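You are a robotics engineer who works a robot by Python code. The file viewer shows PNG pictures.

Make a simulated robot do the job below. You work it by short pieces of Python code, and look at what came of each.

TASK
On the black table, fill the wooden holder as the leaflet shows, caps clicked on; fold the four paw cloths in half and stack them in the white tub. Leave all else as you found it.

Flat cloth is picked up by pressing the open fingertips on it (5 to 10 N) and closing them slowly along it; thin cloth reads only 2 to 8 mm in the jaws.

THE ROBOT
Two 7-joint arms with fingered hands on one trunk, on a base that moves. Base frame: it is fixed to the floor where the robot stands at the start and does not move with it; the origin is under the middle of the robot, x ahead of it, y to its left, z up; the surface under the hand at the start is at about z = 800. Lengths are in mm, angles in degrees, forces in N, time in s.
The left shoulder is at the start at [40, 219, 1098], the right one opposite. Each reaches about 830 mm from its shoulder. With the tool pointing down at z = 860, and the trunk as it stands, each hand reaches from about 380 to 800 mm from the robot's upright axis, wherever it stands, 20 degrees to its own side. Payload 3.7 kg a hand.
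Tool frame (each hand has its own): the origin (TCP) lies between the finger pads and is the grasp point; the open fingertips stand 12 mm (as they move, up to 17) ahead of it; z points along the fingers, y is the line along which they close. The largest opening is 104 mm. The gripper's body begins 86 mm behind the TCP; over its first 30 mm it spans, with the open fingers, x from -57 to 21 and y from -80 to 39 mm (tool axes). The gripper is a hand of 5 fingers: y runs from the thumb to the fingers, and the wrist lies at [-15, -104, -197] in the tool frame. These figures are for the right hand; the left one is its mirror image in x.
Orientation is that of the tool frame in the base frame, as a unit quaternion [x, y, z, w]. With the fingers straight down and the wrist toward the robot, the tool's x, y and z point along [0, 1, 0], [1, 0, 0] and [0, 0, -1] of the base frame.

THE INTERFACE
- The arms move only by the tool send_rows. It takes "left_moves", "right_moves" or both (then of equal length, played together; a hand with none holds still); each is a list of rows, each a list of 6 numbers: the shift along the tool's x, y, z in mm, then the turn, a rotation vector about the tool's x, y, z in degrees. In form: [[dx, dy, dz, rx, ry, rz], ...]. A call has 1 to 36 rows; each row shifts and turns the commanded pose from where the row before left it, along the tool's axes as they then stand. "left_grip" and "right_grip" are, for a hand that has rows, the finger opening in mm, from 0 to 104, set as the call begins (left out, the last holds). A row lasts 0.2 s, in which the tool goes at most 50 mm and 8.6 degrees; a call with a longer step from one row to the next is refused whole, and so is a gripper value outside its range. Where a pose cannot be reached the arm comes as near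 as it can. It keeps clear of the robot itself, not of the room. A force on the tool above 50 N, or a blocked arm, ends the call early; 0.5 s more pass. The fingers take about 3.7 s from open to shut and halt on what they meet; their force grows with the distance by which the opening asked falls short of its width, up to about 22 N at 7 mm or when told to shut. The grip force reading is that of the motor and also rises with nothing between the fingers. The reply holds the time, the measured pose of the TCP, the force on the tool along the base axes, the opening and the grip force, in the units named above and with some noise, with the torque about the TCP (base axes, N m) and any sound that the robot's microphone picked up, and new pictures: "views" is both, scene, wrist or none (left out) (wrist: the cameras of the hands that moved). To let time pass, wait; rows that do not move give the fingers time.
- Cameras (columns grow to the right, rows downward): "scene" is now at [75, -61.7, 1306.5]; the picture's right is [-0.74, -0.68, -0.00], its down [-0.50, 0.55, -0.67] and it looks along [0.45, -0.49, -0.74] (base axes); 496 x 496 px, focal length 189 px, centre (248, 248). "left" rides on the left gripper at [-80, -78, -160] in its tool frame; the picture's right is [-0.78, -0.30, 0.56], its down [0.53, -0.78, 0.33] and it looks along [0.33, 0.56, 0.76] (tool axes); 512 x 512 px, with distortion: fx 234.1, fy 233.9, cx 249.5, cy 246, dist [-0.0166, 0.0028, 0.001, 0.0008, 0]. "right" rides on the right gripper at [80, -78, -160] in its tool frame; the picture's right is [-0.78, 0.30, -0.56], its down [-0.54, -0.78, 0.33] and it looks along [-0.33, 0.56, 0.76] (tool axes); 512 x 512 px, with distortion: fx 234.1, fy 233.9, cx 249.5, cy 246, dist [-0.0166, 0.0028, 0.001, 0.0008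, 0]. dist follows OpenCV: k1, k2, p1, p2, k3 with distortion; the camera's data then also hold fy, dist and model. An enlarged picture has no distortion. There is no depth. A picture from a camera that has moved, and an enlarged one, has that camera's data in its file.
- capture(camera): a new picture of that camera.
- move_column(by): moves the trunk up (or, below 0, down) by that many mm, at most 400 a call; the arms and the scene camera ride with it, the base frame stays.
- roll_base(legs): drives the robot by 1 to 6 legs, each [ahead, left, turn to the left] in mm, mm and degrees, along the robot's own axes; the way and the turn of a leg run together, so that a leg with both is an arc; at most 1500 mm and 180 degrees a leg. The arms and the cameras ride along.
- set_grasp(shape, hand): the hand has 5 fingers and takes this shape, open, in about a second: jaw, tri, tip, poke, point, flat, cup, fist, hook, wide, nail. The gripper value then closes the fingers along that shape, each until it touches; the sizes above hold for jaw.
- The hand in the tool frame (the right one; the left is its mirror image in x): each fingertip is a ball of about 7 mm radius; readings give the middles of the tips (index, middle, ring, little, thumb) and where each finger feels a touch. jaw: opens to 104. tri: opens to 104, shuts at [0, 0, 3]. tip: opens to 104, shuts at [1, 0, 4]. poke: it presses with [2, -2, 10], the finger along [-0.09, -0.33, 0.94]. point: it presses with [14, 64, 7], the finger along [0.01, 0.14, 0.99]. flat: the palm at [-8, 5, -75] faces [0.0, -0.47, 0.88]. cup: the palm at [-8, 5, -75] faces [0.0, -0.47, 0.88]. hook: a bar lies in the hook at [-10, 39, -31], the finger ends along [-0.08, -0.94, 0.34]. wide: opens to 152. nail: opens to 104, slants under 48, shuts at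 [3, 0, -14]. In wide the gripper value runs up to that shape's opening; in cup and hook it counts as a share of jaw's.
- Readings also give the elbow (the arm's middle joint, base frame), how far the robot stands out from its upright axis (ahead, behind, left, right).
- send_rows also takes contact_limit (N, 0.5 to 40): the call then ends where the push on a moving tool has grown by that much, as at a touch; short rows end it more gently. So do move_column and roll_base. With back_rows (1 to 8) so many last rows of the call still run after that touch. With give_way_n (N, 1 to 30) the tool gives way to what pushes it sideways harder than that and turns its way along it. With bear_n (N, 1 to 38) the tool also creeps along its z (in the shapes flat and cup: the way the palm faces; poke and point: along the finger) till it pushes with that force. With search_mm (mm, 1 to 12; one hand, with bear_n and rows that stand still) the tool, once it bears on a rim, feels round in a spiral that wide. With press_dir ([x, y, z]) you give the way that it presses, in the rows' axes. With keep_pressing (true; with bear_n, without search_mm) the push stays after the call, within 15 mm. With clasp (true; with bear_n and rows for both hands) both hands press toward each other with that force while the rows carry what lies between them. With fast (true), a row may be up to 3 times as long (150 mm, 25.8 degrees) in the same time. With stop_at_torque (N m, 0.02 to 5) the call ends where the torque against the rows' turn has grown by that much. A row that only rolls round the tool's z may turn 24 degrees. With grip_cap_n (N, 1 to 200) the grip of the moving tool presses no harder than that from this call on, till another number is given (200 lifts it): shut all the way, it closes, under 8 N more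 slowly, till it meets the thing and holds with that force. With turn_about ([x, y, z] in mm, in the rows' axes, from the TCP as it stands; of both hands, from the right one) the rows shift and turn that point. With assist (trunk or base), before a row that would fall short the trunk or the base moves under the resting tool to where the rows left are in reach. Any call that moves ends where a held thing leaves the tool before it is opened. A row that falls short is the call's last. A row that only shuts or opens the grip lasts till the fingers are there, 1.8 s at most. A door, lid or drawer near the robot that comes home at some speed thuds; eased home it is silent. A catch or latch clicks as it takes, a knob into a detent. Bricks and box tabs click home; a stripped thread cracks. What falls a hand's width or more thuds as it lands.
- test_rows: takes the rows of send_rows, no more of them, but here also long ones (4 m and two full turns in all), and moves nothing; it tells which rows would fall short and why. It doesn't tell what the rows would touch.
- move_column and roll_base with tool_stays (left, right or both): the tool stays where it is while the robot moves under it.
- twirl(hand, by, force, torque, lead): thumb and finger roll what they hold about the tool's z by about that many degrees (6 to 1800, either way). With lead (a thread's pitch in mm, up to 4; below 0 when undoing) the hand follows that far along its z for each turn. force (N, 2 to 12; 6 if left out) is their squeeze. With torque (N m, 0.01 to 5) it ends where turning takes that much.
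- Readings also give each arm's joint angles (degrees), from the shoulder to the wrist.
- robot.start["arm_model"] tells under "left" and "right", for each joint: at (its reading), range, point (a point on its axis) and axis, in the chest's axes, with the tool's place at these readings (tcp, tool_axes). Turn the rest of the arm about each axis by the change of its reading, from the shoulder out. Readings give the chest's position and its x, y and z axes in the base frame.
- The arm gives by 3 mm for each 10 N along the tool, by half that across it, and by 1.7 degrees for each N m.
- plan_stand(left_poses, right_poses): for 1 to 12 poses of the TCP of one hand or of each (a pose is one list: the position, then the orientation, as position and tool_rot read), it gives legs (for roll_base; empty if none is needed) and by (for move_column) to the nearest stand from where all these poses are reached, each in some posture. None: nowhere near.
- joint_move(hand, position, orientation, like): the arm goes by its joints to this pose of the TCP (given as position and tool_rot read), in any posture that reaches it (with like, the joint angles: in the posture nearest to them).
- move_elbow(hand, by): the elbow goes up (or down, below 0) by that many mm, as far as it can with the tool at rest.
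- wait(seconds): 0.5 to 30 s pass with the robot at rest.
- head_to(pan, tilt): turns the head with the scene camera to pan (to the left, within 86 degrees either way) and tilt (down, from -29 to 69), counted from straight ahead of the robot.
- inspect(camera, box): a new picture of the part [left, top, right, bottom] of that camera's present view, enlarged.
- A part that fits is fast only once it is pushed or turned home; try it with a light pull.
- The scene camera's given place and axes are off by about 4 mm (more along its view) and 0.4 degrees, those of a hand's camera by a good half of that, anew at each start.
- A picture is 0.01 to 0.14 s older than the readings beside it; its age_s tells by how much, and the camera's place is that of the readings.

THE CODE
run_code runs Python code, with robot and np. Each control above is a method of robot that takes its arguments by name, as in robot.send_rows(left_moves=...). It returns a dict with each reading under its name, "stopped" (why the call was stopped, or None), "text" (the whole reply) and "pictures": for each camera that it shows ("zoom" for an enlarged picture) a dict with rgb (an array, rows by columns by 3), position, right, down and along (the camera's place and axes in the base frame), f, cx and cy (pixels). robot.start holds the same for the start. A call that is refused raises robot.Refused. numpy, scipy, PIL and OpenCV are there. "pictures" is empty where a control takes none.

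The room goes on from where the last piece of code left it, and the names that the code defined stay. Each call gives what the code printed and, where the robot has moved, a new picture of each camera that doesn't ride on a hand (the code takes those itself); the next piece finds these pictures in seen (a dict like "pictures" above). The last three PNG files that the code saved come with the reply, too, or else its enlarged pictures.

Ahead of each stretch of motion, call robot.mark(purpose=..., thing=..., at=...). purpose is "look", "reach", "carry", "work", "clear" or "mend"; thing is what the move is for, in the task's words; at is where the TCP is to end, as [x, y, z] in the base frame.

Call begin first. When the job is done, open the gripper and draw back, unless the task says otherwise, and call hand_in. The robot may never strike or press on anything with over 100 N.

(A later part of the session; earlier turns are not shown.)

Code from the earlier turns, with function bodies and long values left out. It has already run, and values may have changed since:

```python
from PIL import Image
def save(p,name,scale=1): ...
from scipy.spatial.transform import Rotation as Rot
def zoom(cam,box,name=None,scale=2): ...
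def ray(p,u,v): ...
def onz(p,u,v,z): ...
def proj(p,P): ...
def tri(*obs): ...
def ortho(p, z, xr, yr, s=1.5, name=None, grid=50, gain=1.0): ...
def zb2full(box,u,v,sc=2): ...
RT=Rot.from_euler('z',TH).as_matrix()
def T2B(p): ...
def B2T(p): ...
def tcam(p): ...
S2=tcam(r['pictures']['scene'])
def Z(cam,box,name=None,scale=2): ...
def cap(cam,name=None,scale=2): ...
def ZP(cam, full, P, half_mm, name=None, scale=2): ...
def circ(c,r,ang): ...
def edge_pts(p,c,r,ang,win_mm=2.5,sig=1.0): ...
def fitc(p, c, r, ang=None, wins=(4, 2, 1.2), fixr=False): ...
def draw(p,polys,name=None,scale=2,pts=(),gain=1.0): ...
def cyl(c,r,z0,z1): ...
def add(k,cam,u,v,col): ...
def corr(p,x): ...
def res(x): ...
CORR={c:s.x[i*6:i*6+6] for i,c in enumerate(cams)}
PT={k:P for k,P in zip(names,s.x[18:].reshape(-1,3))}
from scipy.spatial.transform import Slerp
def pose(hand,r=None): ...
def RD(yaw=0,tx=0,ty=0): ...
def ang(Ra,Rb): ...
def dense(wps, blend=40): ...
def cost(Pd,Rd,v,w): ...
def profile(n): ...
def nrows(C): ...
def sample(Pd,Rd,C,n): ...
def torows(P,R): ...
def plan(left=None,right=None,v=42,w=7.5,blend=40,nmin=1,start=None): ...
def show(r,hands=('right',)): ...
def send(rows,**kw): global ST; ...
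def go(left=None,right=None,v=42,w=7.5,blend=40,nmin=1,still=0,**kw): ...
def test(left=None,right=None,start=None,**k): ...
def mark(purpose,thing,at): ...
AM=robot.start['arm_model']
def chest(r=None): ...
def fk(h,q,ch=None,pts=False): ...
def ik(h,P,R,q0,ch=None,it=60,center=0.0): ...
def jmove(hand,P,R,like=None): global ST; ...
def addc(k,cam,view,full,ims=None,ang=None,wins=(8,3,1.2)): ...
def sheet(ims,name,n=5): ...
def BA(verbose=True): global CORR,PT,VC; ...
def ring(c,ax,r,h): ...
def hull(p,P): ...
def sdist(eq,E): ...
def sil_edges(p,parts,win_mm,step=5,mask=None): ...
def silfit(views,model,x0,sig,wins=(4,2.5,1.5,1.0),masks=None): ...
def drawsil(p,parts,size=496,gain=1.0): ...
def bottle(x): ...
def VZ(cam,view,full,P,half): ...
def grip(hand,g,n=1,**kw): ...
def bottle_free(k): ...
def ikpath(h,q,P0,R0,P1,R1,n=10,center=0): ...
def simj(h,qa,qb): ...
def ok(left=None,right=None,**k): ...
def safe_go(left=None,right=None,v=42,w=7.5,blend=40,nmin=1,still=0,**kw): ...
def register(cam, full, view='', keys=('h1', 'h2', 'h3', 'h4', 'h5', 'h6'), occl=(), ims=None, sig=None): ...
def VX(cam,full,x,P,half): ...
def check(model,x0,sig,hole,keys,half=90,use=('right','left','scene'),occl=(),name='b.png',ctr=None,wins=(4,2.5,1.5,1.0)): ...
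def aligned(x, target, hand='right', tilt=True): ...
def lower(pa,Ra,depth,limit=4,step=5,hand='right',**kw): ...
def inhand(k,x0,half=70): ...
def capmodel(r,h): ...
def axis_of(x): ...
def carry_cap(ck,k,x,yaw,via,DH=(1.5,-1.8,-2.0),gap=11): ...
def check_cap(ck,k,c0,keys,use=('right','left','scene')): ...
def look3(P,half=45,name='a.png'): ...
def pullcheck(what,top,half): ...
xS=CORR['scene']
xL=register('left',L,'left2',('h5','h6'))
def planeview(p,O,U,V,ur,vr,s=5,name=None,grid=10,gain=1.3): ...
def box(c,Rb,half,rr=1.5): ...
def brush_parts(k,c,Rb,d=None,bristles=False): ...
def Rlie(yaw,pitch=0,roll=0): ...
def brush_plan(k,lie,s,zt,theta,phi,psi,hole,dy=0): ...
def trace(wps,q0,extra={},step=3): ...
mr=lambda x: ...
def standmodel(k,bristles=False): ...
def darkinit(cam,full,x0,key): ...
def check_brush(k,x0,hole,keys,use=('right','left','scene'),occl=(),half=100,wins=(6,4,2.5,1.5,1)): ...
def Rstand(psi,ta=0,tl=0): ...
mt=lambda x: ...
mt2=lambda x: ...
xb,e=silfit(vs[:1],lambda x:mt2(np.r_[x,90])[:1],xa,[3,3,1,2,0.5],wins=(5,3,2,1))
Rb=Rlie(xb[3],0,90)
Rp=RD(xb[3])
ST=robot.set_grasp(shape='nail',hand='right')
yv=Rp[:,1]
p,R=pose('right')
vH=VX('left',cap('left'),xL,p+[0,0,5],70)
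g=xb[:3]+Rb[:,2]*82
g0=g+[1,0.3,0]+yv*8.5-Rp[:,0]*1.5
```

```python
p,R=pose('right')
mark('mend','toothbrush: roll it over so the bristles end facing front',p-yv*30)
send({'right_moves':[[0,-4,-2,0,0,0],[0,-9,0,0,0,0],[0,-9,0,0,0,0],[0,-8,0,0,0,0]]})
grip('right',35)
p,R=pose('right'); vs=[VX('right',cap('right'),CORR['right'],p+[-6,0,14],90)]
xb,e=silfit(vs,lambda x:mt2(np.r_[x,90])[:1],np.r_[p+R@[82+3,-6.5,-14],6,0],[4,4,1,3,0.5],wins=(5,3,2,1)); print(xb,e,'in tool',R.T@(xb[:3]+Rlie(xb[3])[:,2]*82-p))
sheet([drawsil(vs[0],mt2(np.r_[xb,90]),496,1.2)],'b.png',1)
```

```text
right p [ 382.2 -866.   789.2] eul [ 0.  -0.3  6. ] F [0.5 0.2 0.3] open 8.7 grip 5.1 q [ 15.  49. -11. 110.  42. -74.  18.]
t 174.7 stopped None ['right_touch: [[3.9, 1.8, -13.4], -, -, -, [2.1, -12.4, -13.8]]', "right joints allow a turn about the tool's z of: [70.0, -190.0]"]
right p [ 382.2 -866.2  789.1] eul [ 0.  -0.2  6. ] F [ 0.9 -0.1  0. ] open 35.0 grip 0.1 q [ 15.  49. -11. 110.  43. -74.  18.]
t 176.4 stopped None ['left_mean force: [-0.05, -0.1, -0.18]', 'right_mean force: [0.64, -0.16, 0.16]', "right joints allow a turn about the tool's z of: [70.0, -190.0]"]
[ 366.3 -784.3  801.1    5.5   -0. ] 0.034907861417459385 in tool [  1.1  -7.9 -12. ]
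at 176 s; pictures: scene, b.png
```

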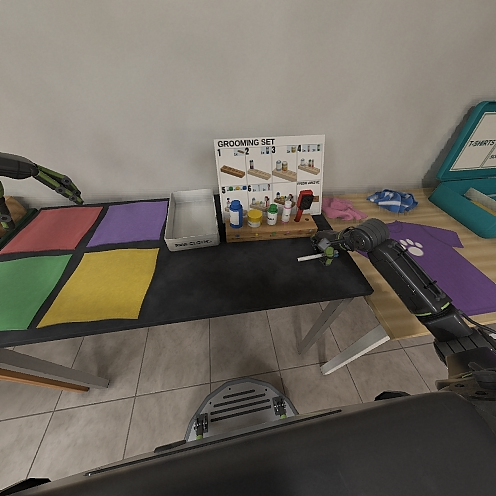

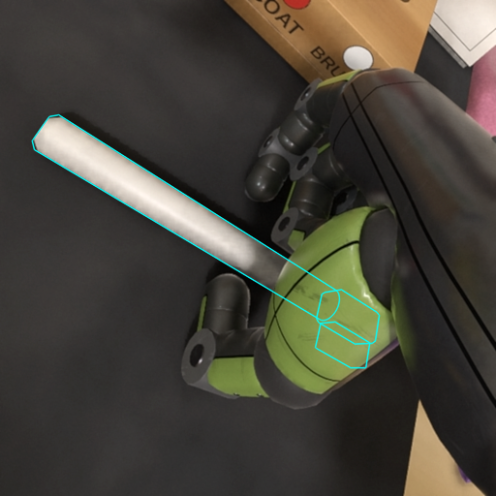

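```python
p,R=pose('right'); ps=p-R[:,1]*48.5
safe_go(right=[(p+[0,0,23],R,5),(ps+[0,0,23],R,8),(ps+[0,0,14],R)],v=16)
send({'right_moves':[[0,0,2,0,0,0]]*6},contact_limit=1.8); print(ST['right_fingertips'])
look3(p+[-7,0,18],70,'a.png')
```

```text
right p [ 333.9 -871.4  803.6] eul [ 0.2 -0.3  6. ] F [ 0.6 -0.4 -0.4] open 34.6 grip 0.1 q [  4.  54.  -2. 120.  46. -74.  22.]
t 178.2 stopped None ["right joints allow a turn about the tool's z of: [60.0, -200.0]"]
right p [ 333.9 -871.1  797.4] eul [ 0.2 -0.3  6. ] F [ 0.3 -0.3  0.2] open 34.6 grip 0.1 q [  3.  54.  -2. 120.  45. -74.  22.]
t 179.8 stopped stopped in row 5 (right hand): the force on the tool changed by as much as was asked; the commanded pose now lies on the row's line, as far along as the tool got ['right_touch: [[-0.7, 41.0, -11.7], -, -, -, -]', "right joints allow a turn about the tool's z of: [60.0, -200.0]", "stopped in row 5 (right hand): the force on the tool changed by as much as was asked; the commanded pose now lies on the row's line, as far along as the tool got"]
[[1.8, 25.2, -13.6], [-9.4, -3.5, -46.8], [-24.6, -6.2, -55.5], [-37.4, -7.7, -61.6], [2.1, -25.0, -15.5]]
at 180 s; pictures: scene, a.png
```

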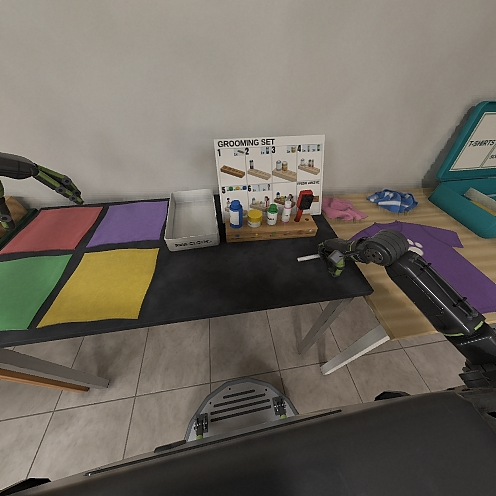

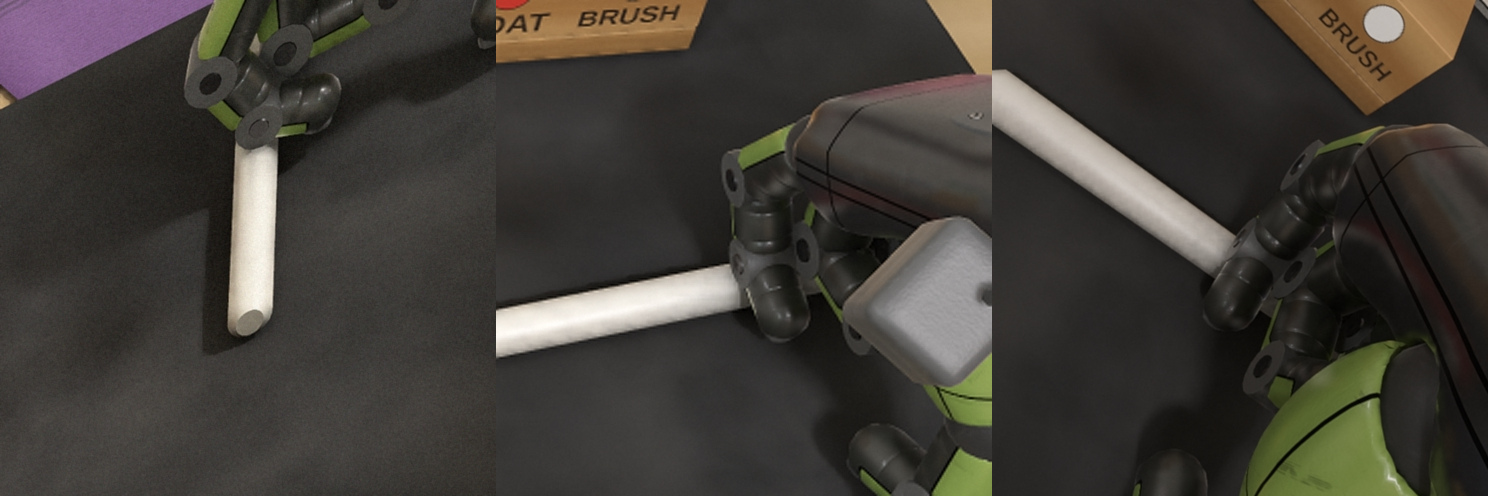

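```python
send({'right_moves':[[0,0,1.0,0,0,0]]+[[0,2.9,-0.3,0,0,0]]*12},bear_n=2.5); print(ST['right_fingertips'])
p,R=pose('right'); look3(p+[22,-15,5],80,'a.png')
```

```text
right p [ 368.8 -867.9  799.8] eul [ 0.1 -0.2  6. ] F [-0.4 -0.9  1.4] open 35.0 grip 0.1 q [ 13.  51.  -8. 113.  44. -75.  19.]
t 182.7 stopped None ['right_touch: [[1.6, 32.5, -9.4], -, -, -, -]', "right joints allow a turn about the tool's z of: [60.0, -190.0]"]
[[1.8, 25.2, -13.6], [-9.4, -3.5, -46.8], [-24.6, -6.2, -55.5], [-37.4, -7.7, -61.6], [2.1, -25.0, -15.5]]
at 183 s; pictures: scene, a.png
```

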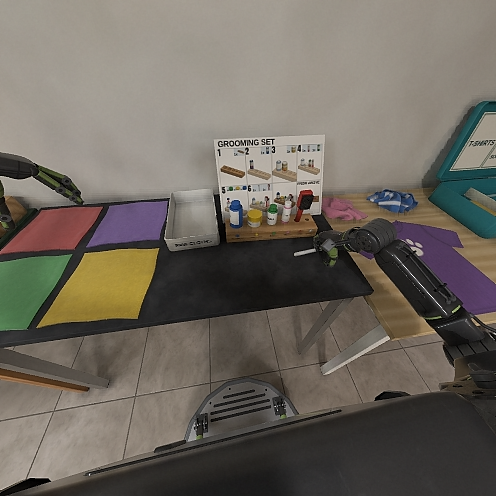

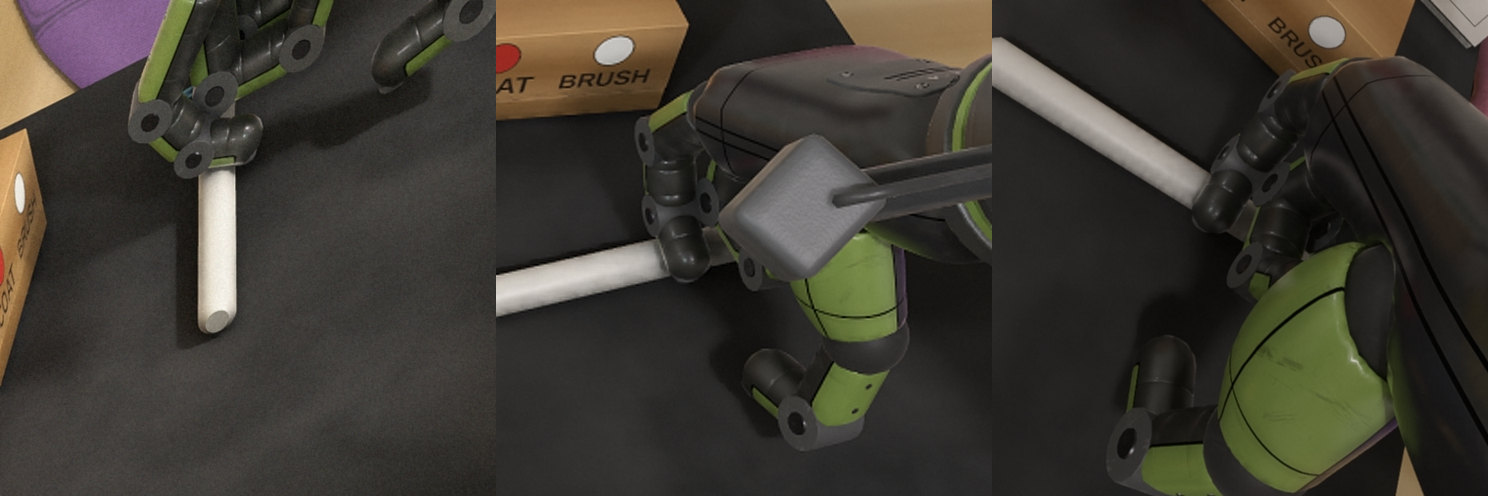

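```python
p,R=pose('right'); ps=p+R[:,1]*35.5
mark('reach','toothbrush',np.r_[ps[:2],789])
safe_go(right=[(p+[0,0,13],R,6),(ps+[0,0,11],R)],v=16,still=1)
p,R=pose('right'); c=np.r_[p[:2],803]; vs=[VX('right',cap('right'),CORR['right'],c,90),VX('left',cap('left'),xL,c,80),VX('scene',cap('scene'),xS,c,95)]
xb,e=silfit(vs[:1],lambda x:mt2(np.r_[x,90])[:1],np.r_[c+R[:,0]*83,7,0],[4,4,1,3,0.5],wins=(6,3,2,1)); print(xb,e,'in tool',R.T@(xb[:3]+Rlie(xb[3])[:,2]*82-p))
sheet([drawsil(v,mt2(np.r_[xb,-90]),496,1.2) for v in vs],'b.png',3)
```

```text
right p [ 403.9 -863.5  810.5] eul [ 0.  -0.2  6. ] F [ 0.5 -0.1  0. ] open 34.2 grip 0.0 q [ 23.  48. -13. 107.  44. -77.  17.]
t 183.9 stopped None ["right joints allow a turn about the tool's z of: [70.0, -180.0]"]
[ 389.2 -782.2  802.     7.7    0. ] 0.04544845179524641 in tool [ 0.5 -3.7  8.5]
at 184 s; pictures: scene, b.png
```

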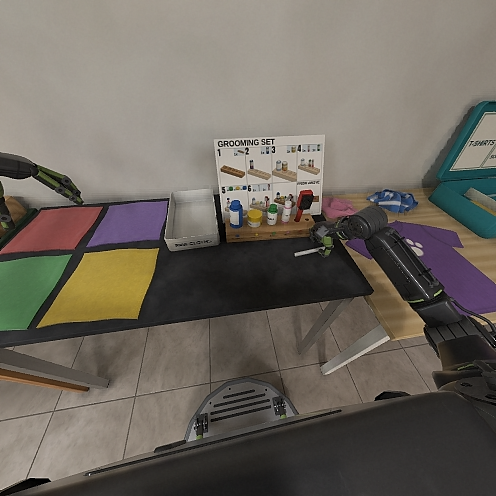

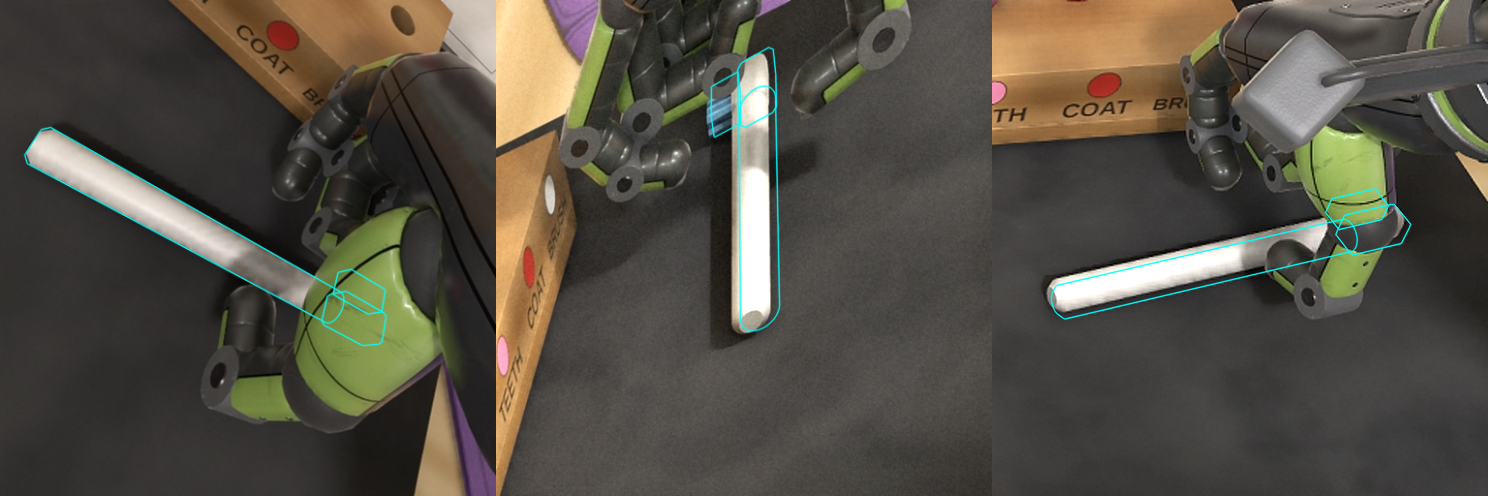

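```python
Rb=Rlie(xb[3],0,-90); Rp=RD(xb[3]); g=xb[:3]+Rb[:,2]*86+[1,0.2,0]; gT=np.r_[g[:2],788.5]; print(Rb[:,1],gT)
PSI=-12
def tb_path(p0,R0,c,Rb):
    Q=Rstand(PSI)@Rb.T; Rf=Q@R0; Rm=Slerp([0,1],Rot.from_matrix([R0,Rf])); t6=PT['h6']+[0,0,18]+Q@(p0-c)
    return [(p0+[0,0,75],R0,40),(p0+[35,-45,150],Rm(0.55).as_matrix(),45),(t6+[-25,-30,12],Rf,25),(t6,Rf)],t6,Rf
w2,t6,Rf=tb_path(gT,Rp,xb[:3]+[1,0.2,0.5],Rb)
trace([(gT,Rp)]+w2+[(t6-[0,0,48],Rf)],ST['right_joint angles'],{'end':np.array([86,0,-14]),'head':np.array([-64,0,-14])},2)
o=ok(right=[(gT,Rp,0)]+w2+[(t6-[0,0,48],Rf)],v=50,w=8.5); print(o)
safe_go(right=[(np.r_[g[:2],803],Rp,3),(np.r_[g[:2],787],Rp)],v=8,right_grip=28,contact_limit=2)
send({'right_moves':[[0.]*6]*2},bear_n=3)
send({'right_moves':[[0.]*6]*6},right_grip=0,grip_cap_n=6,bear_n=3); print(ST['right_fingertips'])
look3(np.r_[g[:2],808],90,'a.png')
```

```text
[1.  0.1 0. ] [ 401.7 -867.2  788.5]
0 [ 402. -867.  788.] cam [ 314. -798.  948.] wr [ 301. -896.  986.] end [ 390. -782.  802.] head [ 410. -931.  802.] q [ 21.  51. -17. 105.  46. -70.  17.] el [  34. -997.  916.] 0.0
2 [ 402. -867.  832.] cam [ 313. -799.  992.] wr [ 300. -896. 1029.] end [ 390. -782.  846.] head [ 410. -931.  846.] q [ 30.  58. -24. 107.  52. -71.  22.] el [   44. -1020.   958.] 0.0
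4 [ 407. -873.  874.] cam [ 285. -820. 1017.] wr [ 282. -918. 1053.] end [ 380. -791.  884.] head [ 422. -935.  891.] q [ 30.  68. -25. 110.  60. -58.  15.] el [   22. -1045.   997.] 0.0
6 [ 412. -881.  886.] cam [ 259. -851. 1003.] wr [ 266. -949. 1041.] end [ 370. -805.  889.] head [ 436. -938.  907.] q [ 23.  75. -24. 109.  71. -39.  -1.] el [   -5. -1060.  1025.] 0.0
8 [ 418. -888.  899.] cam [ 243. -887.  985.] wr [ 261. -982. 1026.] end [ 363. -821.  892.] head [ 447. -941.  925.] q [ 14.  78. -19. 106.  97. -25. -35.] el [  -21. -1065.  1037.] 0.0
10 [ 424. -896.  911.] cam [ 239. -927.  964.] wr [  265. -1017.  1010.] end [ 360. -840.  892.] head [ 457. -942.  944.] q [  6.  60.   5.  99. 107. -44. -67.] el [  -21. -1031.   945.] 0.0
12 [ 430. -903.  924.] cam [ 246. -968.  942.] wr [  280. -1052.   995.] end [ 361. -859.  892.] head [ 464. -943.  963.] q [ 14.  44.  16.  89. 107. -66. -87.] el [  15. -982.  889.] 0.0
14 [ 436. -910.  935.] cam [  267. -1007.   922.] wr [  304. -1084.   983.] end [ 368. -879.  891.] head [ 469. -943.  981.] q [  24.   39.   20.   76.  109.  -83. -104.] el [  58. -958.  886.] 0.0
16 [ 448. -908.  941.] cam [  305. -1034.   900.] wr [  343. -1103.   968.] end [ 385. -890.  884.] head [ 477. -935.  993.] q [  36.   37.   18.   59.  111.  -97. -121.] el [ 102. -948.  907.] 0.0
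18 [ 462. -902.  944.] cam [  354. -1052.   881.] wr [  391. -1114.   957.] end [ 409. -896.  876.] head [ 486. -924. 1001.] q [  52.   36.   13.   34.  107. -112. -141.] el [ 153. -943.  959.] 0.0
20 [ 477. -897.  947.] cam [  410. -1063.   869.] wr [  443. -1118.   953.] end [ 436. -900.  870.] head [ 493. -915. 1008.] q [  71.   37.    1.    4.  100. -115. -167.] el [ 175. -942.  999.] 30.9
22 [ 491. -892.  950.] cam [  471. -1067.   866.] wr [  497. -1115.   956.] end [ 467. -901.  867.] head [ 498. -906. 1013.] q [  73.   36.   -3.    4.  102. -115. -172.] el [ 178. -941. 1006.] 70.5
24 [ 506. -885.  952.] cam [  534. -1060.   871.] wr [  551. -1103.   966.] end [ 500. -898.  867.] head [ 504. -899. 1017.] q [  75.   36.   -5.    4.  103. -115. -172.] el [ 183. -938. 1013.] 115.1
26 [ 533. -855.  908.] cam [  568. -1030.   828.] wr [  584. -1072.   923.] end [ 529. -869.  822.] head [ 529. -869.  972.] q [  73.   32.   -7.    4.  103. -115. -172.] el [ 189. -924. 1002.] 129.2
27 [ 533. -855.  893.] cam [  568. -1030.   813.] wr [  584. -1072.   908.] end [ 529. -869.  807.] head [ 529. -869.  957.] q [  63.   33.   -3.   19.  106. -114. -164.] el [ 203. -917. 1032.] 133.6
['right hand would fall short: row 18, 19, 20, 21, 22, 23 (row 18: joint 6 at its end (1 is at the shoulder); short by 5.0 mm and 5.0 degrees; no clear posture reaches the last pose from here; it does with the base 141.0 mm ahead and -141.0 to the left; with assist the robot looks for a place from which the rows are in reach)']
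right p [ 402.  -866.9  788.8] eul [ 0.  -0.2  7.9] F [ 0.6 -0.1  0.2] open 28.5 grip 0.0 q [ 20.  48. -13. 105.  44. -73.  14.]
t 185.8 stopped stopped in row 4 (right hand): the force on the tool changed by as much as was asked; the commanded pose now lies on the row's line, as far along as the tool got ['right_touch: [[5.5, 16.5, -7.0], -, -, -, -]', "right joints allow a turn about the tool's z of: [210.0, -180.0]", "stopped in row 4 (right hand): the force on the tool changed by as much as was asked; the commanded pose now lies on the row's line, as far along as the tool got"]
right p [ 402.1 -867.   788.6] eul [ 0.  -0.2  8. ] F [-0.7  0.8  3.1] open 28.5 grip 0.1 q [ 20.  48. -13. 105.  44. -73.  14.]
t 186.6 stopped None ['left_mean force: [-0.1, -0.02, -0.17]', 'right_mean force: [0.18, 0.41, 2.07]', 'right_touch: [[5.9, 16.8, -6.7], -, -, -, -]', "right joints allow a turn about the tool's z of: [210.0, -180.0]"]
right p [ 401.9 -868.   789.3] eul [-0.1 -0.1  7.9] F [ 0.  -1.3  3.1] open 7.2 grip 5.9 q [ 20.  48. -13. 105.  44. -73.  14.]
t 189.6 stopped None ['left_mean force: [-0.06, -0.1, -0.16]', 'right_mean force: [0.2, -0.94, 3.23]', 'right_touch: [[5.4, 3.3, -12.3], -, -, -, [2.9, -10.3, -14.0]]', "right joints allow a turn about the tool's z of: [210.0, -180.0]"]
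[[4.1, 7.1, -13.3], [-8.3, -2.5, -58.0], [-24.6, -6.1, -63.6], [-36.9, -7.2, -70.0], [3.1, -15.7, -15.2]]
at 190 s; pictures: scene, a.png
```

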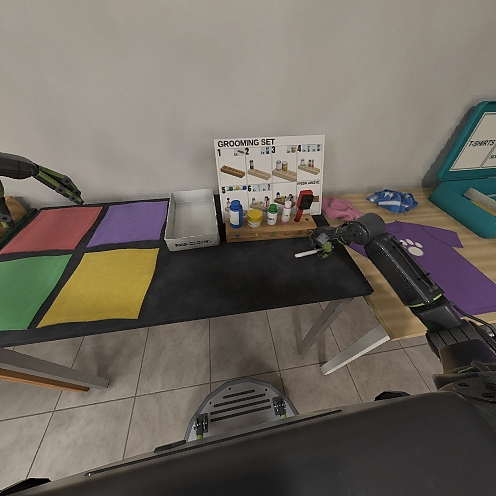

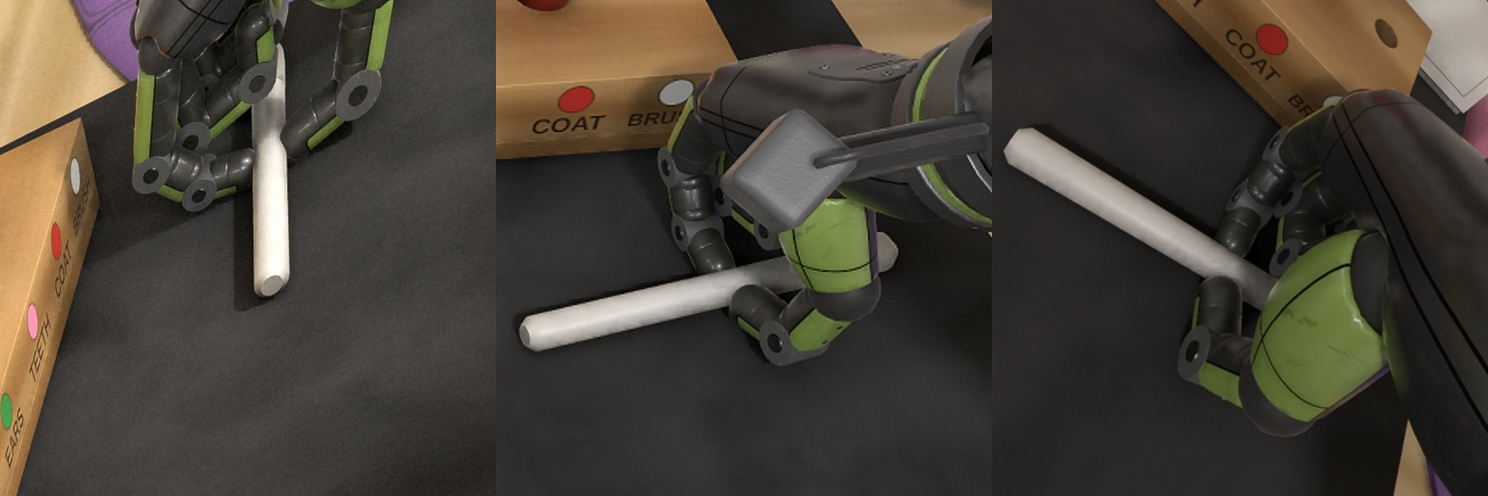

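```python
Sf=corr(cap('scene'),xS); ortho(Sf,0,(-200,800),(-1400,300),0.65,'a.png',grid=100,gain=1.2)
c0,C0=chest(); b0=B2T([*ST['robot x, y, heading'][:2],0]); h0=ST['robot x, y, heading'][2]+20; print(c0,b0,h0)
def chest_at(a,l,hd,dz=0):
    Rz=Rot.from_euler('z',hd-h0,degrees=True).as_matrix(); return np.array([a,l,dz])+Rz@(c0-b0),Rz@C0
p0,R0=pose('right'); cb=p0+R0@[86,-4.5,-14]; Rb=Rlie(7.9,0,-90)
for a,l,hd in((-112,-542,h0),(0,-542,h0),(0,-542,20),(-20,-600,20),(-20,-650,20),(0,-680,10),(-20,-700,25)):
    out=[]
    for PSI in(-60,-45,-30,-20,-10):
        w2,t6,Rf=tb_path(p0,R0,cb,Rb); ch=chest_at(a,l,hd)
        q,e,el=ik('right',t6-[0,0,47],Rf,[50,50,0,60,110,-100,-130],ch,it=60,center=0.6)
        out.append(f'{PSI}: e{e:.0f} q4={q[3]:.0f} q6={q[5]:.0f} q7={q[6]:.0f}')
    print(a,l,round(hd),out)
```

```text
[-107.2 -540.6 1098.4] [-111.9 -541.7    0. ] 1.1000000000000014
-112 -542 1 ['-60: e22 q4=40 q6=-94 q7=-172', '-45: e96 q4=17 q6=-109 q7=-169', '-30: e95 q4=6 q6=-115 q7=-172', '-20: e115 q4=3 q6=-115 q7=-172', '-10: e138 q4=2 q6=-115 q7=-172']
0 -542 1 ['-60: e0 q4=78 q6=-92 q7=-163', '-45: e0 q4=59 q6=-107 q7=-170', '-30: e60 q4=31 q6=-115 q7=-172', '-20: e127 q4=22 q6=-115 q7=-172', '-10: e158 q4=17 q6=-115 q7=-166']
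0 -542 20 ['-60: e0 q4=87 q6=-97 q7=-160', '-45: e0 q4=71 q6=-111 q7=-166', '-30: e39 q4=53 q6=-115 q7=-172', '-20: e112 q4=32 q6=-115 q7=-172', '-10: e195 q4=20 q6=-115 q7=-171']
-20 -600 20 ['-60: e0 q4=93 q6=-90 q7=-158', '-45: e0 q4=78 q6=-103 q7=-163', '-30: e6 q4=62 q6=-115 q7=-170', '-20: e54 q4=47 q6=-115 q7=-172', '-10: e154 q4=17 q6=-115 q7=-172']
-20 -650 20 ['-60: e0 q4=100 q6=-83 q7=-156', '-45: e0 q4=86 q6=-97 q7=-161', '-30: e0 q4=71 q6=-111 q7=-166', '-20: e16 q4=60 q6=-115 q7=-171', '-10: e72 q4=44 q6=-115 q7=-172']
0 -680 10 ['-60: e0 q4=102 q6=-75 q7=-155', '-45: e0 q4=89 q6=-91 q7=-160', '-30: e0 q4=74 q6=-105 q7=-165', '-20: e0 q4=62 q6=-114 q7=-169', '-10: e43 q4=48 q6=-115 q7=-172']
-20 -700 25 ['-60: e0 q4=107 q6=-77 q7=-154', '-45: e0 q4=95 q6=-92 q7=-158', '-30: e0 q4=81 q6=-105 q7=-162', '-20: e0 q4=71 q6=-114 q7=-166', '-10: e29 q4=60 q6=-115 q7=-172']
at 190 s; pictures: a.png
```

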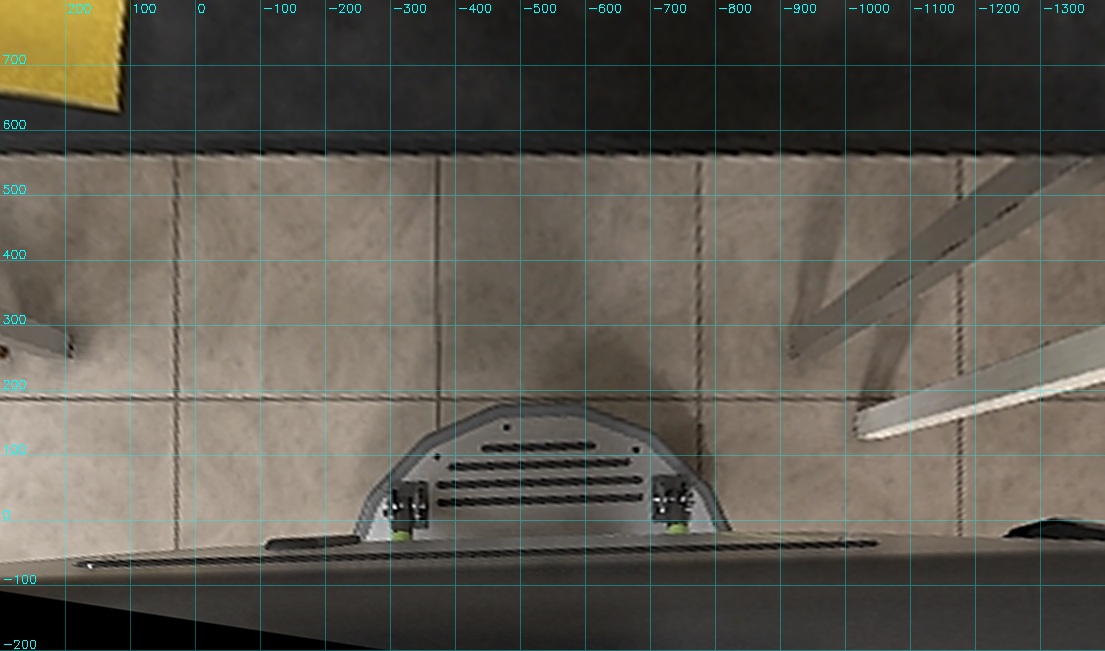

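```python
rg=np.array(AM['right']['range'])
def best(P,R,ch,seeds):
    b=None
    for s in seeds:
        q,e,el=ik('right',P,R,s,ch,it=40,center=0.8); q,e,el=ik('right',P,R,q,ch,it=15)
        m=np.minimum(q-rg[:,0],rg[:,1]-q).min()
        if e<1 and (b is None or m>b[0]): b=(m,q,el)
    return b
seeds=[[50,50,0,70,110,-100,-150],[70,60,-50,70,150,-100,-160],[20,40,30,70,90,-100,-150]]
for a,l,hd,dz in((0,-680,10,0),(10,-690,25,0),(10,-690,25,100),(10,-690,40,0),(10,-690,40,120),(10,-620,40,120),(10,-690,10,-150),(10,-690,25,-150)):
    out=[]
    for PSI in(-25,-15,-5):
        w2,t6,Rf=tb_path(p0,R0,cb,Rb); b=best(t6-[0,0,25],Rf,chest_at(a,l,hd,dz),seeds)
        out.append(f'{PSI}: '+('-' if b is None else f'm{b[0]:.0f} {b[1].round(0)}'))
    print(a,l,hd,dz,*out)
for PSI in(-25,-15,-5):
    w2,t6,Rf=tb_path(p0,R0,cb,Rb); qf=list(map(float,Rot.from_matrix(RT@Rf).as_quat()))
    print(PSI,robot.plan_stand(right_poses=[list(map(float,T2B(t6)))+qf,list(map(float,T2B(t6-[0,0,47])))+qf])['text'].split('\n'))
```

```text
0 -680 10 0 -25: m6 [  28.   30.   12.   71.  116. -109. -163.] -15: - -5: -
10 -690 25 0 -25: m5 [   7.   33.   38.   85.  120. -110. -158.] -15: m0 [  11.   40.   28.   76.  127. -115. -163.] -5: -
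10 -690 25 100 -25: - -15: - -5: -
10 -690 40 0 -25: m3 [ 151.  140. -124.   89.  139. -100. -169.] -15: m1 [ 156.  135. -129.   81.  141. -110. -171.] -5: -
10 -690 40 120 -25: - -15: - -5: -
10 -620 40 120 -25: - -15: - -5: -
10 -690 10 -150 -25: m11 [  39.   33.   13.   84.  122. -104. -139.] -15: m2 [  46.   32.    9.   74.  126. -113. -141.] -5: -
10 -690 25 -150 -25: m10 [  20.   41.   39.   94.  127. -105. -133.] -15: m2 [  27.   42.   33.   85.  132. -113. -135.] -5: -
-25 ['legs: [[225.0, -75.0, 0.0]]', 'by: 0.0']
-15 ['legs: [[225.0, -75.0, 0.0]]', 'by: -100.0']
-5 ['legs: [[300.0, -75.0, 0.0]]', 'by: 0.0']
at 190 s; pictures: scene
```

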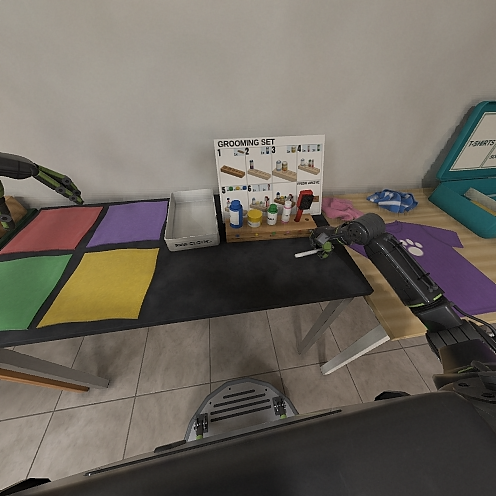

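```python
vP=VX('scene',cap('scene'),xS,[620,-1060,760],170); Rr=cap('right'); vQ=VX('right',Rr,CORR['right'],[620,-1060,760],170); vL_=VX('left',cap('left'),xL,[620,-1060,760],150)
rows=[]
for z in(745,770):
    rows.append(np.hstack([ortho(v,z,(450,800),(-1220,-920),1.4,None,grid=50,gain=1.3) for v in(corr(S2,xS),vQ,vL_)]))
Image.fromarray(np.vstack(rows)).save('a.png')
```

```text
at 190 s; pictures: a.png
```

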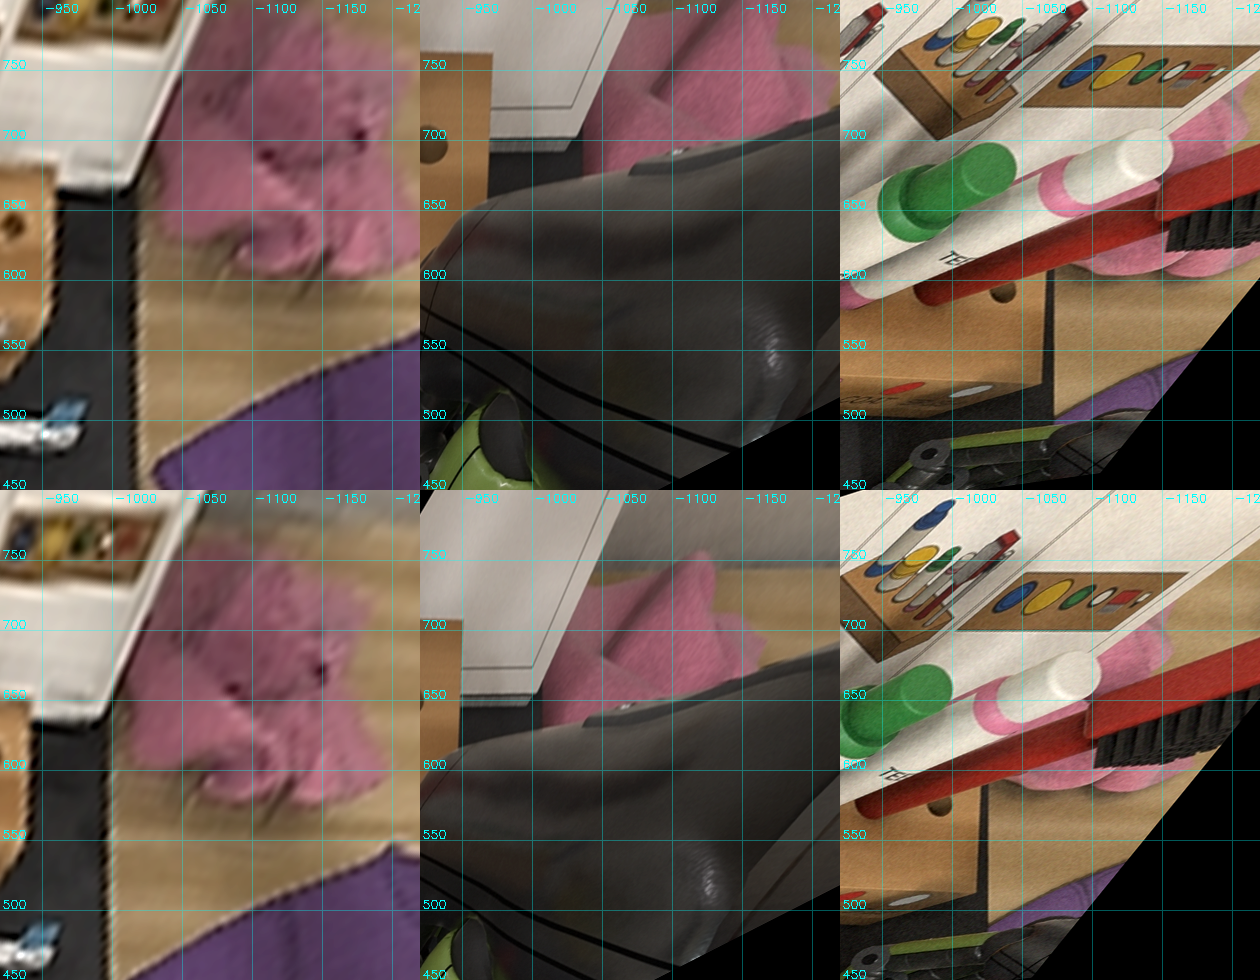

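```python
mark('carry','toothbrush into its hole in the wooden holder',[535,-856,893])
send({'right_moves':[[0,0,-8,0,0,0]]*3})
print(ST['right_fingertips'])
assert ST['right_opening']>3 and ST['stopped'] is None
p1,R1_=pose('right'); Rmid=Rstand(-78)@Rb.T@R0; Rm=Slerp([0,1],Rot.from_matrix([R1_,Rmid]))
w1=[(p1+[0,0,55],R1_,35),(np.array([385,-855,935]),Rm(0.6).as_matrix(),40),(np.array([345,-835,948]),Rmid)]
q=trace([(p1,R1_)]+w1,ST['right_joint angles'],{'end':np.array([86,0,-14])},3)
print(ok(right=w1,v=35,w=6.5))
look3(p1+[0,0,14],90,'a.png')
```

```text
right p [ 401.9 -868.1  811.7] eul [0.  0.  7.9] F [ 0.5 -0.5 -0.1] open 6.5 grip 6.3 q [ 22.  49. -13. 106.  46. -76.  15.]
t 190.6 stopped None ['right_touch: [[4.3, 2.8, -12.3], -, -, -, [3.2, -9.6, -14.0]]', "right joints allow a turn about the tool's z of: [70.0, -180.0]"]
[[4.1, 6.4, -13.4], [-8.3, -1.8, -59.1], [-24.8, -4.6, -65.0], [-37.4, -5.7, -70.4], [3.1, -15.7, -15.2]]
0 [ 402. -868.  812.] cam [ 314. -800.  972.] wr [ 301. -897. 1009.] end [ 390. -783.  826.] q [ 24.  52. -17. 106.  48. -73.  17.] el [   39. -1002.   926.] 0.0
3 [ 400. -867.  875.] cam [ 291. -796. 1020.] wr [ 283. -891. 1063.] end [ 380. -782.  881.] q [ 34.  65. -28. 112.  54. -68.  21.] el [   38. -1037.   990.] 0.0
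6 [ 395. -863.  896.] cam [ 239. -799.  994.] wr [ 238. -886. 1053.] end [ 357. -786.  879.] q [ 29.  75. -31. 122.  45. -50.  18.] el [    2. -1059.  1029.] 0.0
9 [ 390. -858.  917.] cam [ 203. -821.  961.] wr [ 204. -895. 1036.] end [ 343. -797.  876.] q [ 19.  85. -30. 127.  25. -30.  22.] el [  -29. -1071.  1072.] 0.0
12 [ 382. -854.  935.] cam [ 187. -857.  927.] wr [ 182. -916. 1013.] end [ 337. -812.  873.] q [ 19.  94. -41. 128. -33. -17.  62.] el [  -45. -1073.  1113.] 0.0
15 [ 364. -844.  942.] cam [ 183. -897.  890.] wr [ 167. -941.  984.] end [ 330. -825.  864.] q [  22.   97.  -53.  125. -100.  -24.  105.] el [  -54. -1073.  1126.] 0.0
18 [ 347. -836.  947.] cam [ 197. -934.  869.] wr [ 167. -967.  964.] end [ 331. -836.  862.] q [   4.   99.  -40.  120. -124.  -38.  111.] el [  -44. -1071.  1140.] 0.0
19 [ 345. -835.  948.] cam [ 200. -939.  868.] wr [ 168. -970.  963.] end [ 331. -837.  862.] q [  -2.  101.  -36.  119. -125.  -41.  109.] el [  -39. -1070.  1146.] 0.0
['every row is in reach']
at 191 s; pictures: scene, a.png
```

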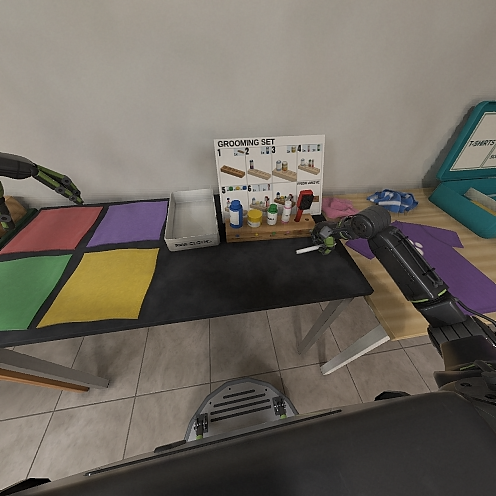

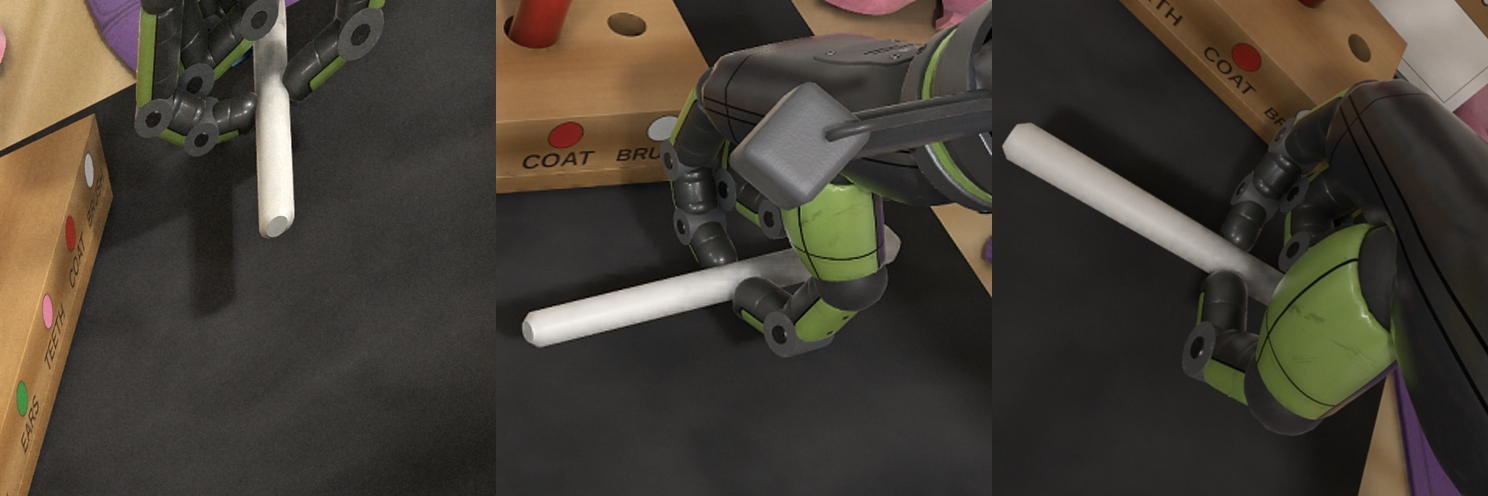

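```python
Rmid=Rstand(-70)@Rb.T@R0; Rm=Slerp([0,1],Rot.from_matrix([R1_,Rmid])); pm=np.array([465,-895,948])
w1=[(p1+[5,0,55],R1_,35),(np.array([455,-900,930]),Rm(0.55).as_matrix(),40),(pm,Rmid)]
q=trace([(p1,R1_)]+w1,ST['right_joint angles'],{'end':np.array([86,0,-14]),'head':np.array([-64,0,-14])},2)
print(ok(right=w1,v=35,w=6.5))
for t in np.linspace(0,1,5)[1:]:
    ch=chest_at(-112+117*t,-542-143*t,h0+(10-h0)*t); q,e,el=ik('right',pm,Rmid,q,ch,it=25,center=0.15); print(t,q.round(0),el.round(0),round(e,1))
```

```text
0 [ 402. -868.  812.] cam [ 314. -800.  972.] wr [ 301. -897. 1009.] end [ 390. -783.  826.] head [ 411. -931.  826.] q [ 24.  52. -17. 106.  48. -73.  17.] el [   39. -1002.   926.] 0.0
2 [ 406. -869.  855.] cam [ 316. -800. 1013.] wr [ 304. -897. 1051.] end [ 394. -783.  868.] head [ 416. -932.  869.] q [ 34.  59. -26. 107.  54. -73.  22.] el [   51. -1023.   969.] 0.0
4 [ 418. -875.  881.] cam [ 292. -807. 1014.] wr [ 287. -902. 1060.] end [ 391. -792.  882.] head [ 433. -934.  904.] q [ 35.  66. -30. 111.  54. -61.  16.] el [   36. -1041.   998.] 0.0
6 [ 428. -882.  894.] cam [ 272. -823.  996.] wr [ 273. -912. 1052.] end [ 389. -805.  881.] head [ 447. -935.  927.] q [ 32.  71. -31. 112.  52. -48.   8.] el [   17. -1052.  1016.] 0.0
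8 [ 438. -889.  908.] cam [ 260. -847.  975.] wr [ 263. -929. 1041.] end [ 392. -821.  879.] head [ 459. -935.  949.] q [ 29.  76. -32. 112.  52. -33.  -2.] el [    0. -1060.  1032.] 0.0
10 [ 448. -895.  921.] cam [ 256. -877.  953.] wr [ 260. -951. 1028.] end [ 399. -839.  877.] head [ 468. -934.  971.] q [ 29.  80. -36. 110.  57. -17. -18.] el [  -10. -1066.  1048.] 0.0
12 [ 456. -899.  931.] cam [ 261. -910.  929.] wr [ 262. -975. 1012.] end [ 407. -856.  874.] head [ 472. -929.  988.] q [ 22.  80. -31. 106. 109.  -8. -83.] el [  -16. -1066.  1045.] 0.0
14 [ 458. -898.  936.] cam [ 271. -941.  904.] wr [ 266. -996.  993.] end [ 415. -869.  866.] head [ 468. -920.  997.] q [   7.   52.    7.  101.  103.  -38. -108.] el [  -16. -1007.   910.] 0.0
16 [ 461. -897.  941.] cam [ 290. -972.  884.] wr [  278. -1019.   977.] end [ 427. -882.  862.] head [ 463. -911. 1005.] q [  14.   36.   19.   93.  101.  -61. -129.] el [  18. -948.  860.] 0.0
18 [ 464. -896.  946.] cam [  318. -1003.   871.] wr [  296. -1042.   966.] end [ 443. -894.  861.] head [ 456. -903. 1010.] q [  21.   31.   23.   85.  102.  -76. -147.] el [  51. -925.  856.] 0.0
20 [ 465. -895.  948.] cam [  336. -1018.   868.] wr [  309. -1054.   963.] end [ 452. -899.  862.] head [ 452. -899. 1012.] q [  24.   30.   25.   79.  102.  -83. -156.] el [  68. -920.  861.] 0.0
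['every row is in reach']
0.25 [  14.   28.   29.   93.  103.  -80. -150.] [  69. -941.  836.] 0.0
0.5 [   6.   25.   33.  106.  102.  -77. -146.] [  69. -962.  820.] 0.0
0.75 [  -3.   22.   35.  117.  101.  -73. -143.] [  69. -984.  809.] 0.0
1.0 [ -11.   18.   37.  127.  100.  -69. -141.] [   67. -1004.   804.] 0.0
at 191 s; pictures: scene
```

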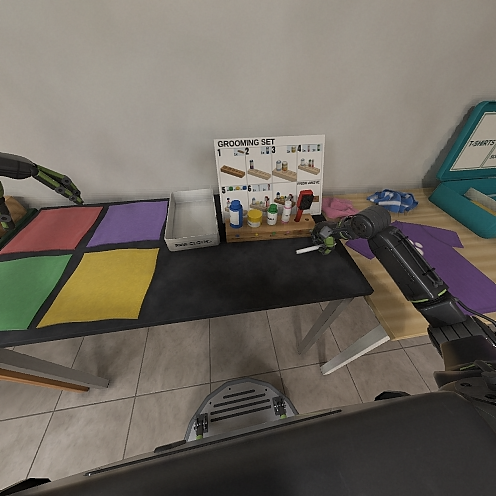

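```python
safe_go(right=w1,v=35,w=6.5,still=1); print('elbow',B2T(ST['right_elbow']),ST['right_fingertips'])
p,R=pose('right'); look3(p+[-13,-4,-10],100,'a.png')
q=np.array(ST['right_joint angles'])
for t in np.linspace(0,1,5)[1:]:
    ch=chest_at(-112+117*t,-542-143*t,h0+(10-h0)*t); q,e,el=ik('right',p,R,q,ch,it=25); print(t,q.round(0),el.round(0),round(e,1))
```

```text
right p [ 465.3 -893.6  948.1] eul [-90.2  -0.  107.7] F [-0.3 -1.6  1.6] open 6.8 grip 5.7 q [  19.   44.    9.   80.  122.  -68. -161.]
t 195.4 stopped None ['right_touch: [[1.5, 1.6, -9.3], -, -, -, [1.0, -11.2, -13.0]]', "right joints allow a turn about the tool's z of: [180.0, -40.0]"]
elbow [  34.  -978.4  890. ] [[4.1, 6.4, -13.4], [-8.3, -1.8, -59.1], [-24.6, -4.0, -65.3], [-37.3, -5.3, -70.0], [2.2, -15.2, -15.1]]
0.25 [   6.   44.   16.   93.  122.  -62. -158.] [   31. -1012.   879.] 0.1
0.5 [  -5.   43.   22.  106.  121.  -56. -155.] [   30. -1044.   871.] 0.1
0.75 [ -15.   40.   27.  117.  118.  -51. -152.] [   32. -1072.   867.] 0.0
1.0 [ -24.   36.   30.  127.  114.  -47. -149.] [   36. -1099.   865.] 0.0
at 195 s; pictures: scene, a.png
```

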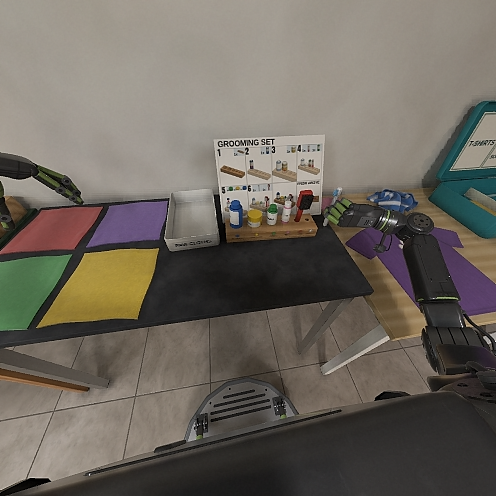

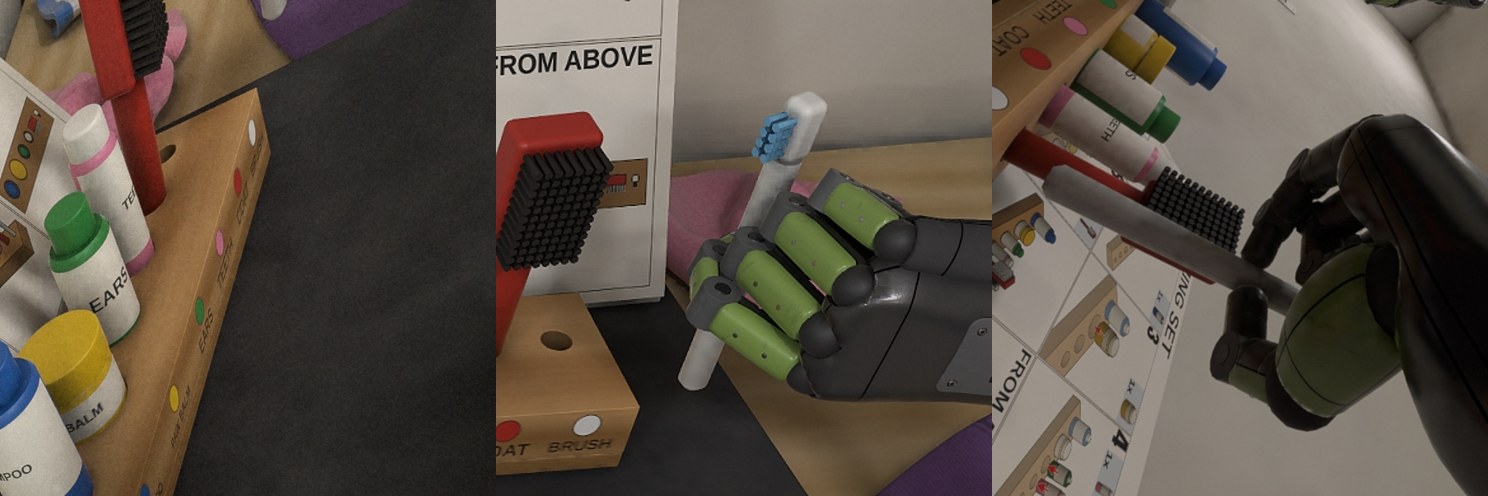

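```python
p,R=pose('right'); c1=p+R@[86,-4.5,-14]
Rr=cap('right'); S=cap('scene')
vs=[VX('right',Rr,CORR['right'],c1+[0,0,60],100),VX('scene',S,xS,c1+[0,0,75],100)]
mT=standmodel('tb',True)
xr,e=silfit(vs[:1],lambda x:mT(np.r_[x,-70])[:1],np.r_[c1,0,0],[6,6,2,5,5],wins=(10,6,4,2,1)); print('hand cam',xr,e,'end in tool',R.T@(xr[:3]-p),'axis in tool',R.T@axis_of(xr))
xs,e=silfit(vs[1:],mT,np.r_[xr[:3]+[0,5,0],xr[3:],-70],[4,4,2,2,3,15],wins=(6,4,2,1)); print('scene',xs,e)
sheet([drawsil(vs[0],mT(np.r_[xr,-70]),496,1.3),drawsil(vs[1],mT(xs),496)],'a.png',2)
```

```text
hand cam [ 440.2 -927.6  862.    10.9   14.9] 0.2093220666534139 end in tool [ 86.  -24.8 -34.5] axis in tool [-0.9  0.2  0.3]
scene [ 481.5 -954.1  826.3   19.     9.7  -66.6] 0.37385523671116033
at 195 s; pictures: a.png
```

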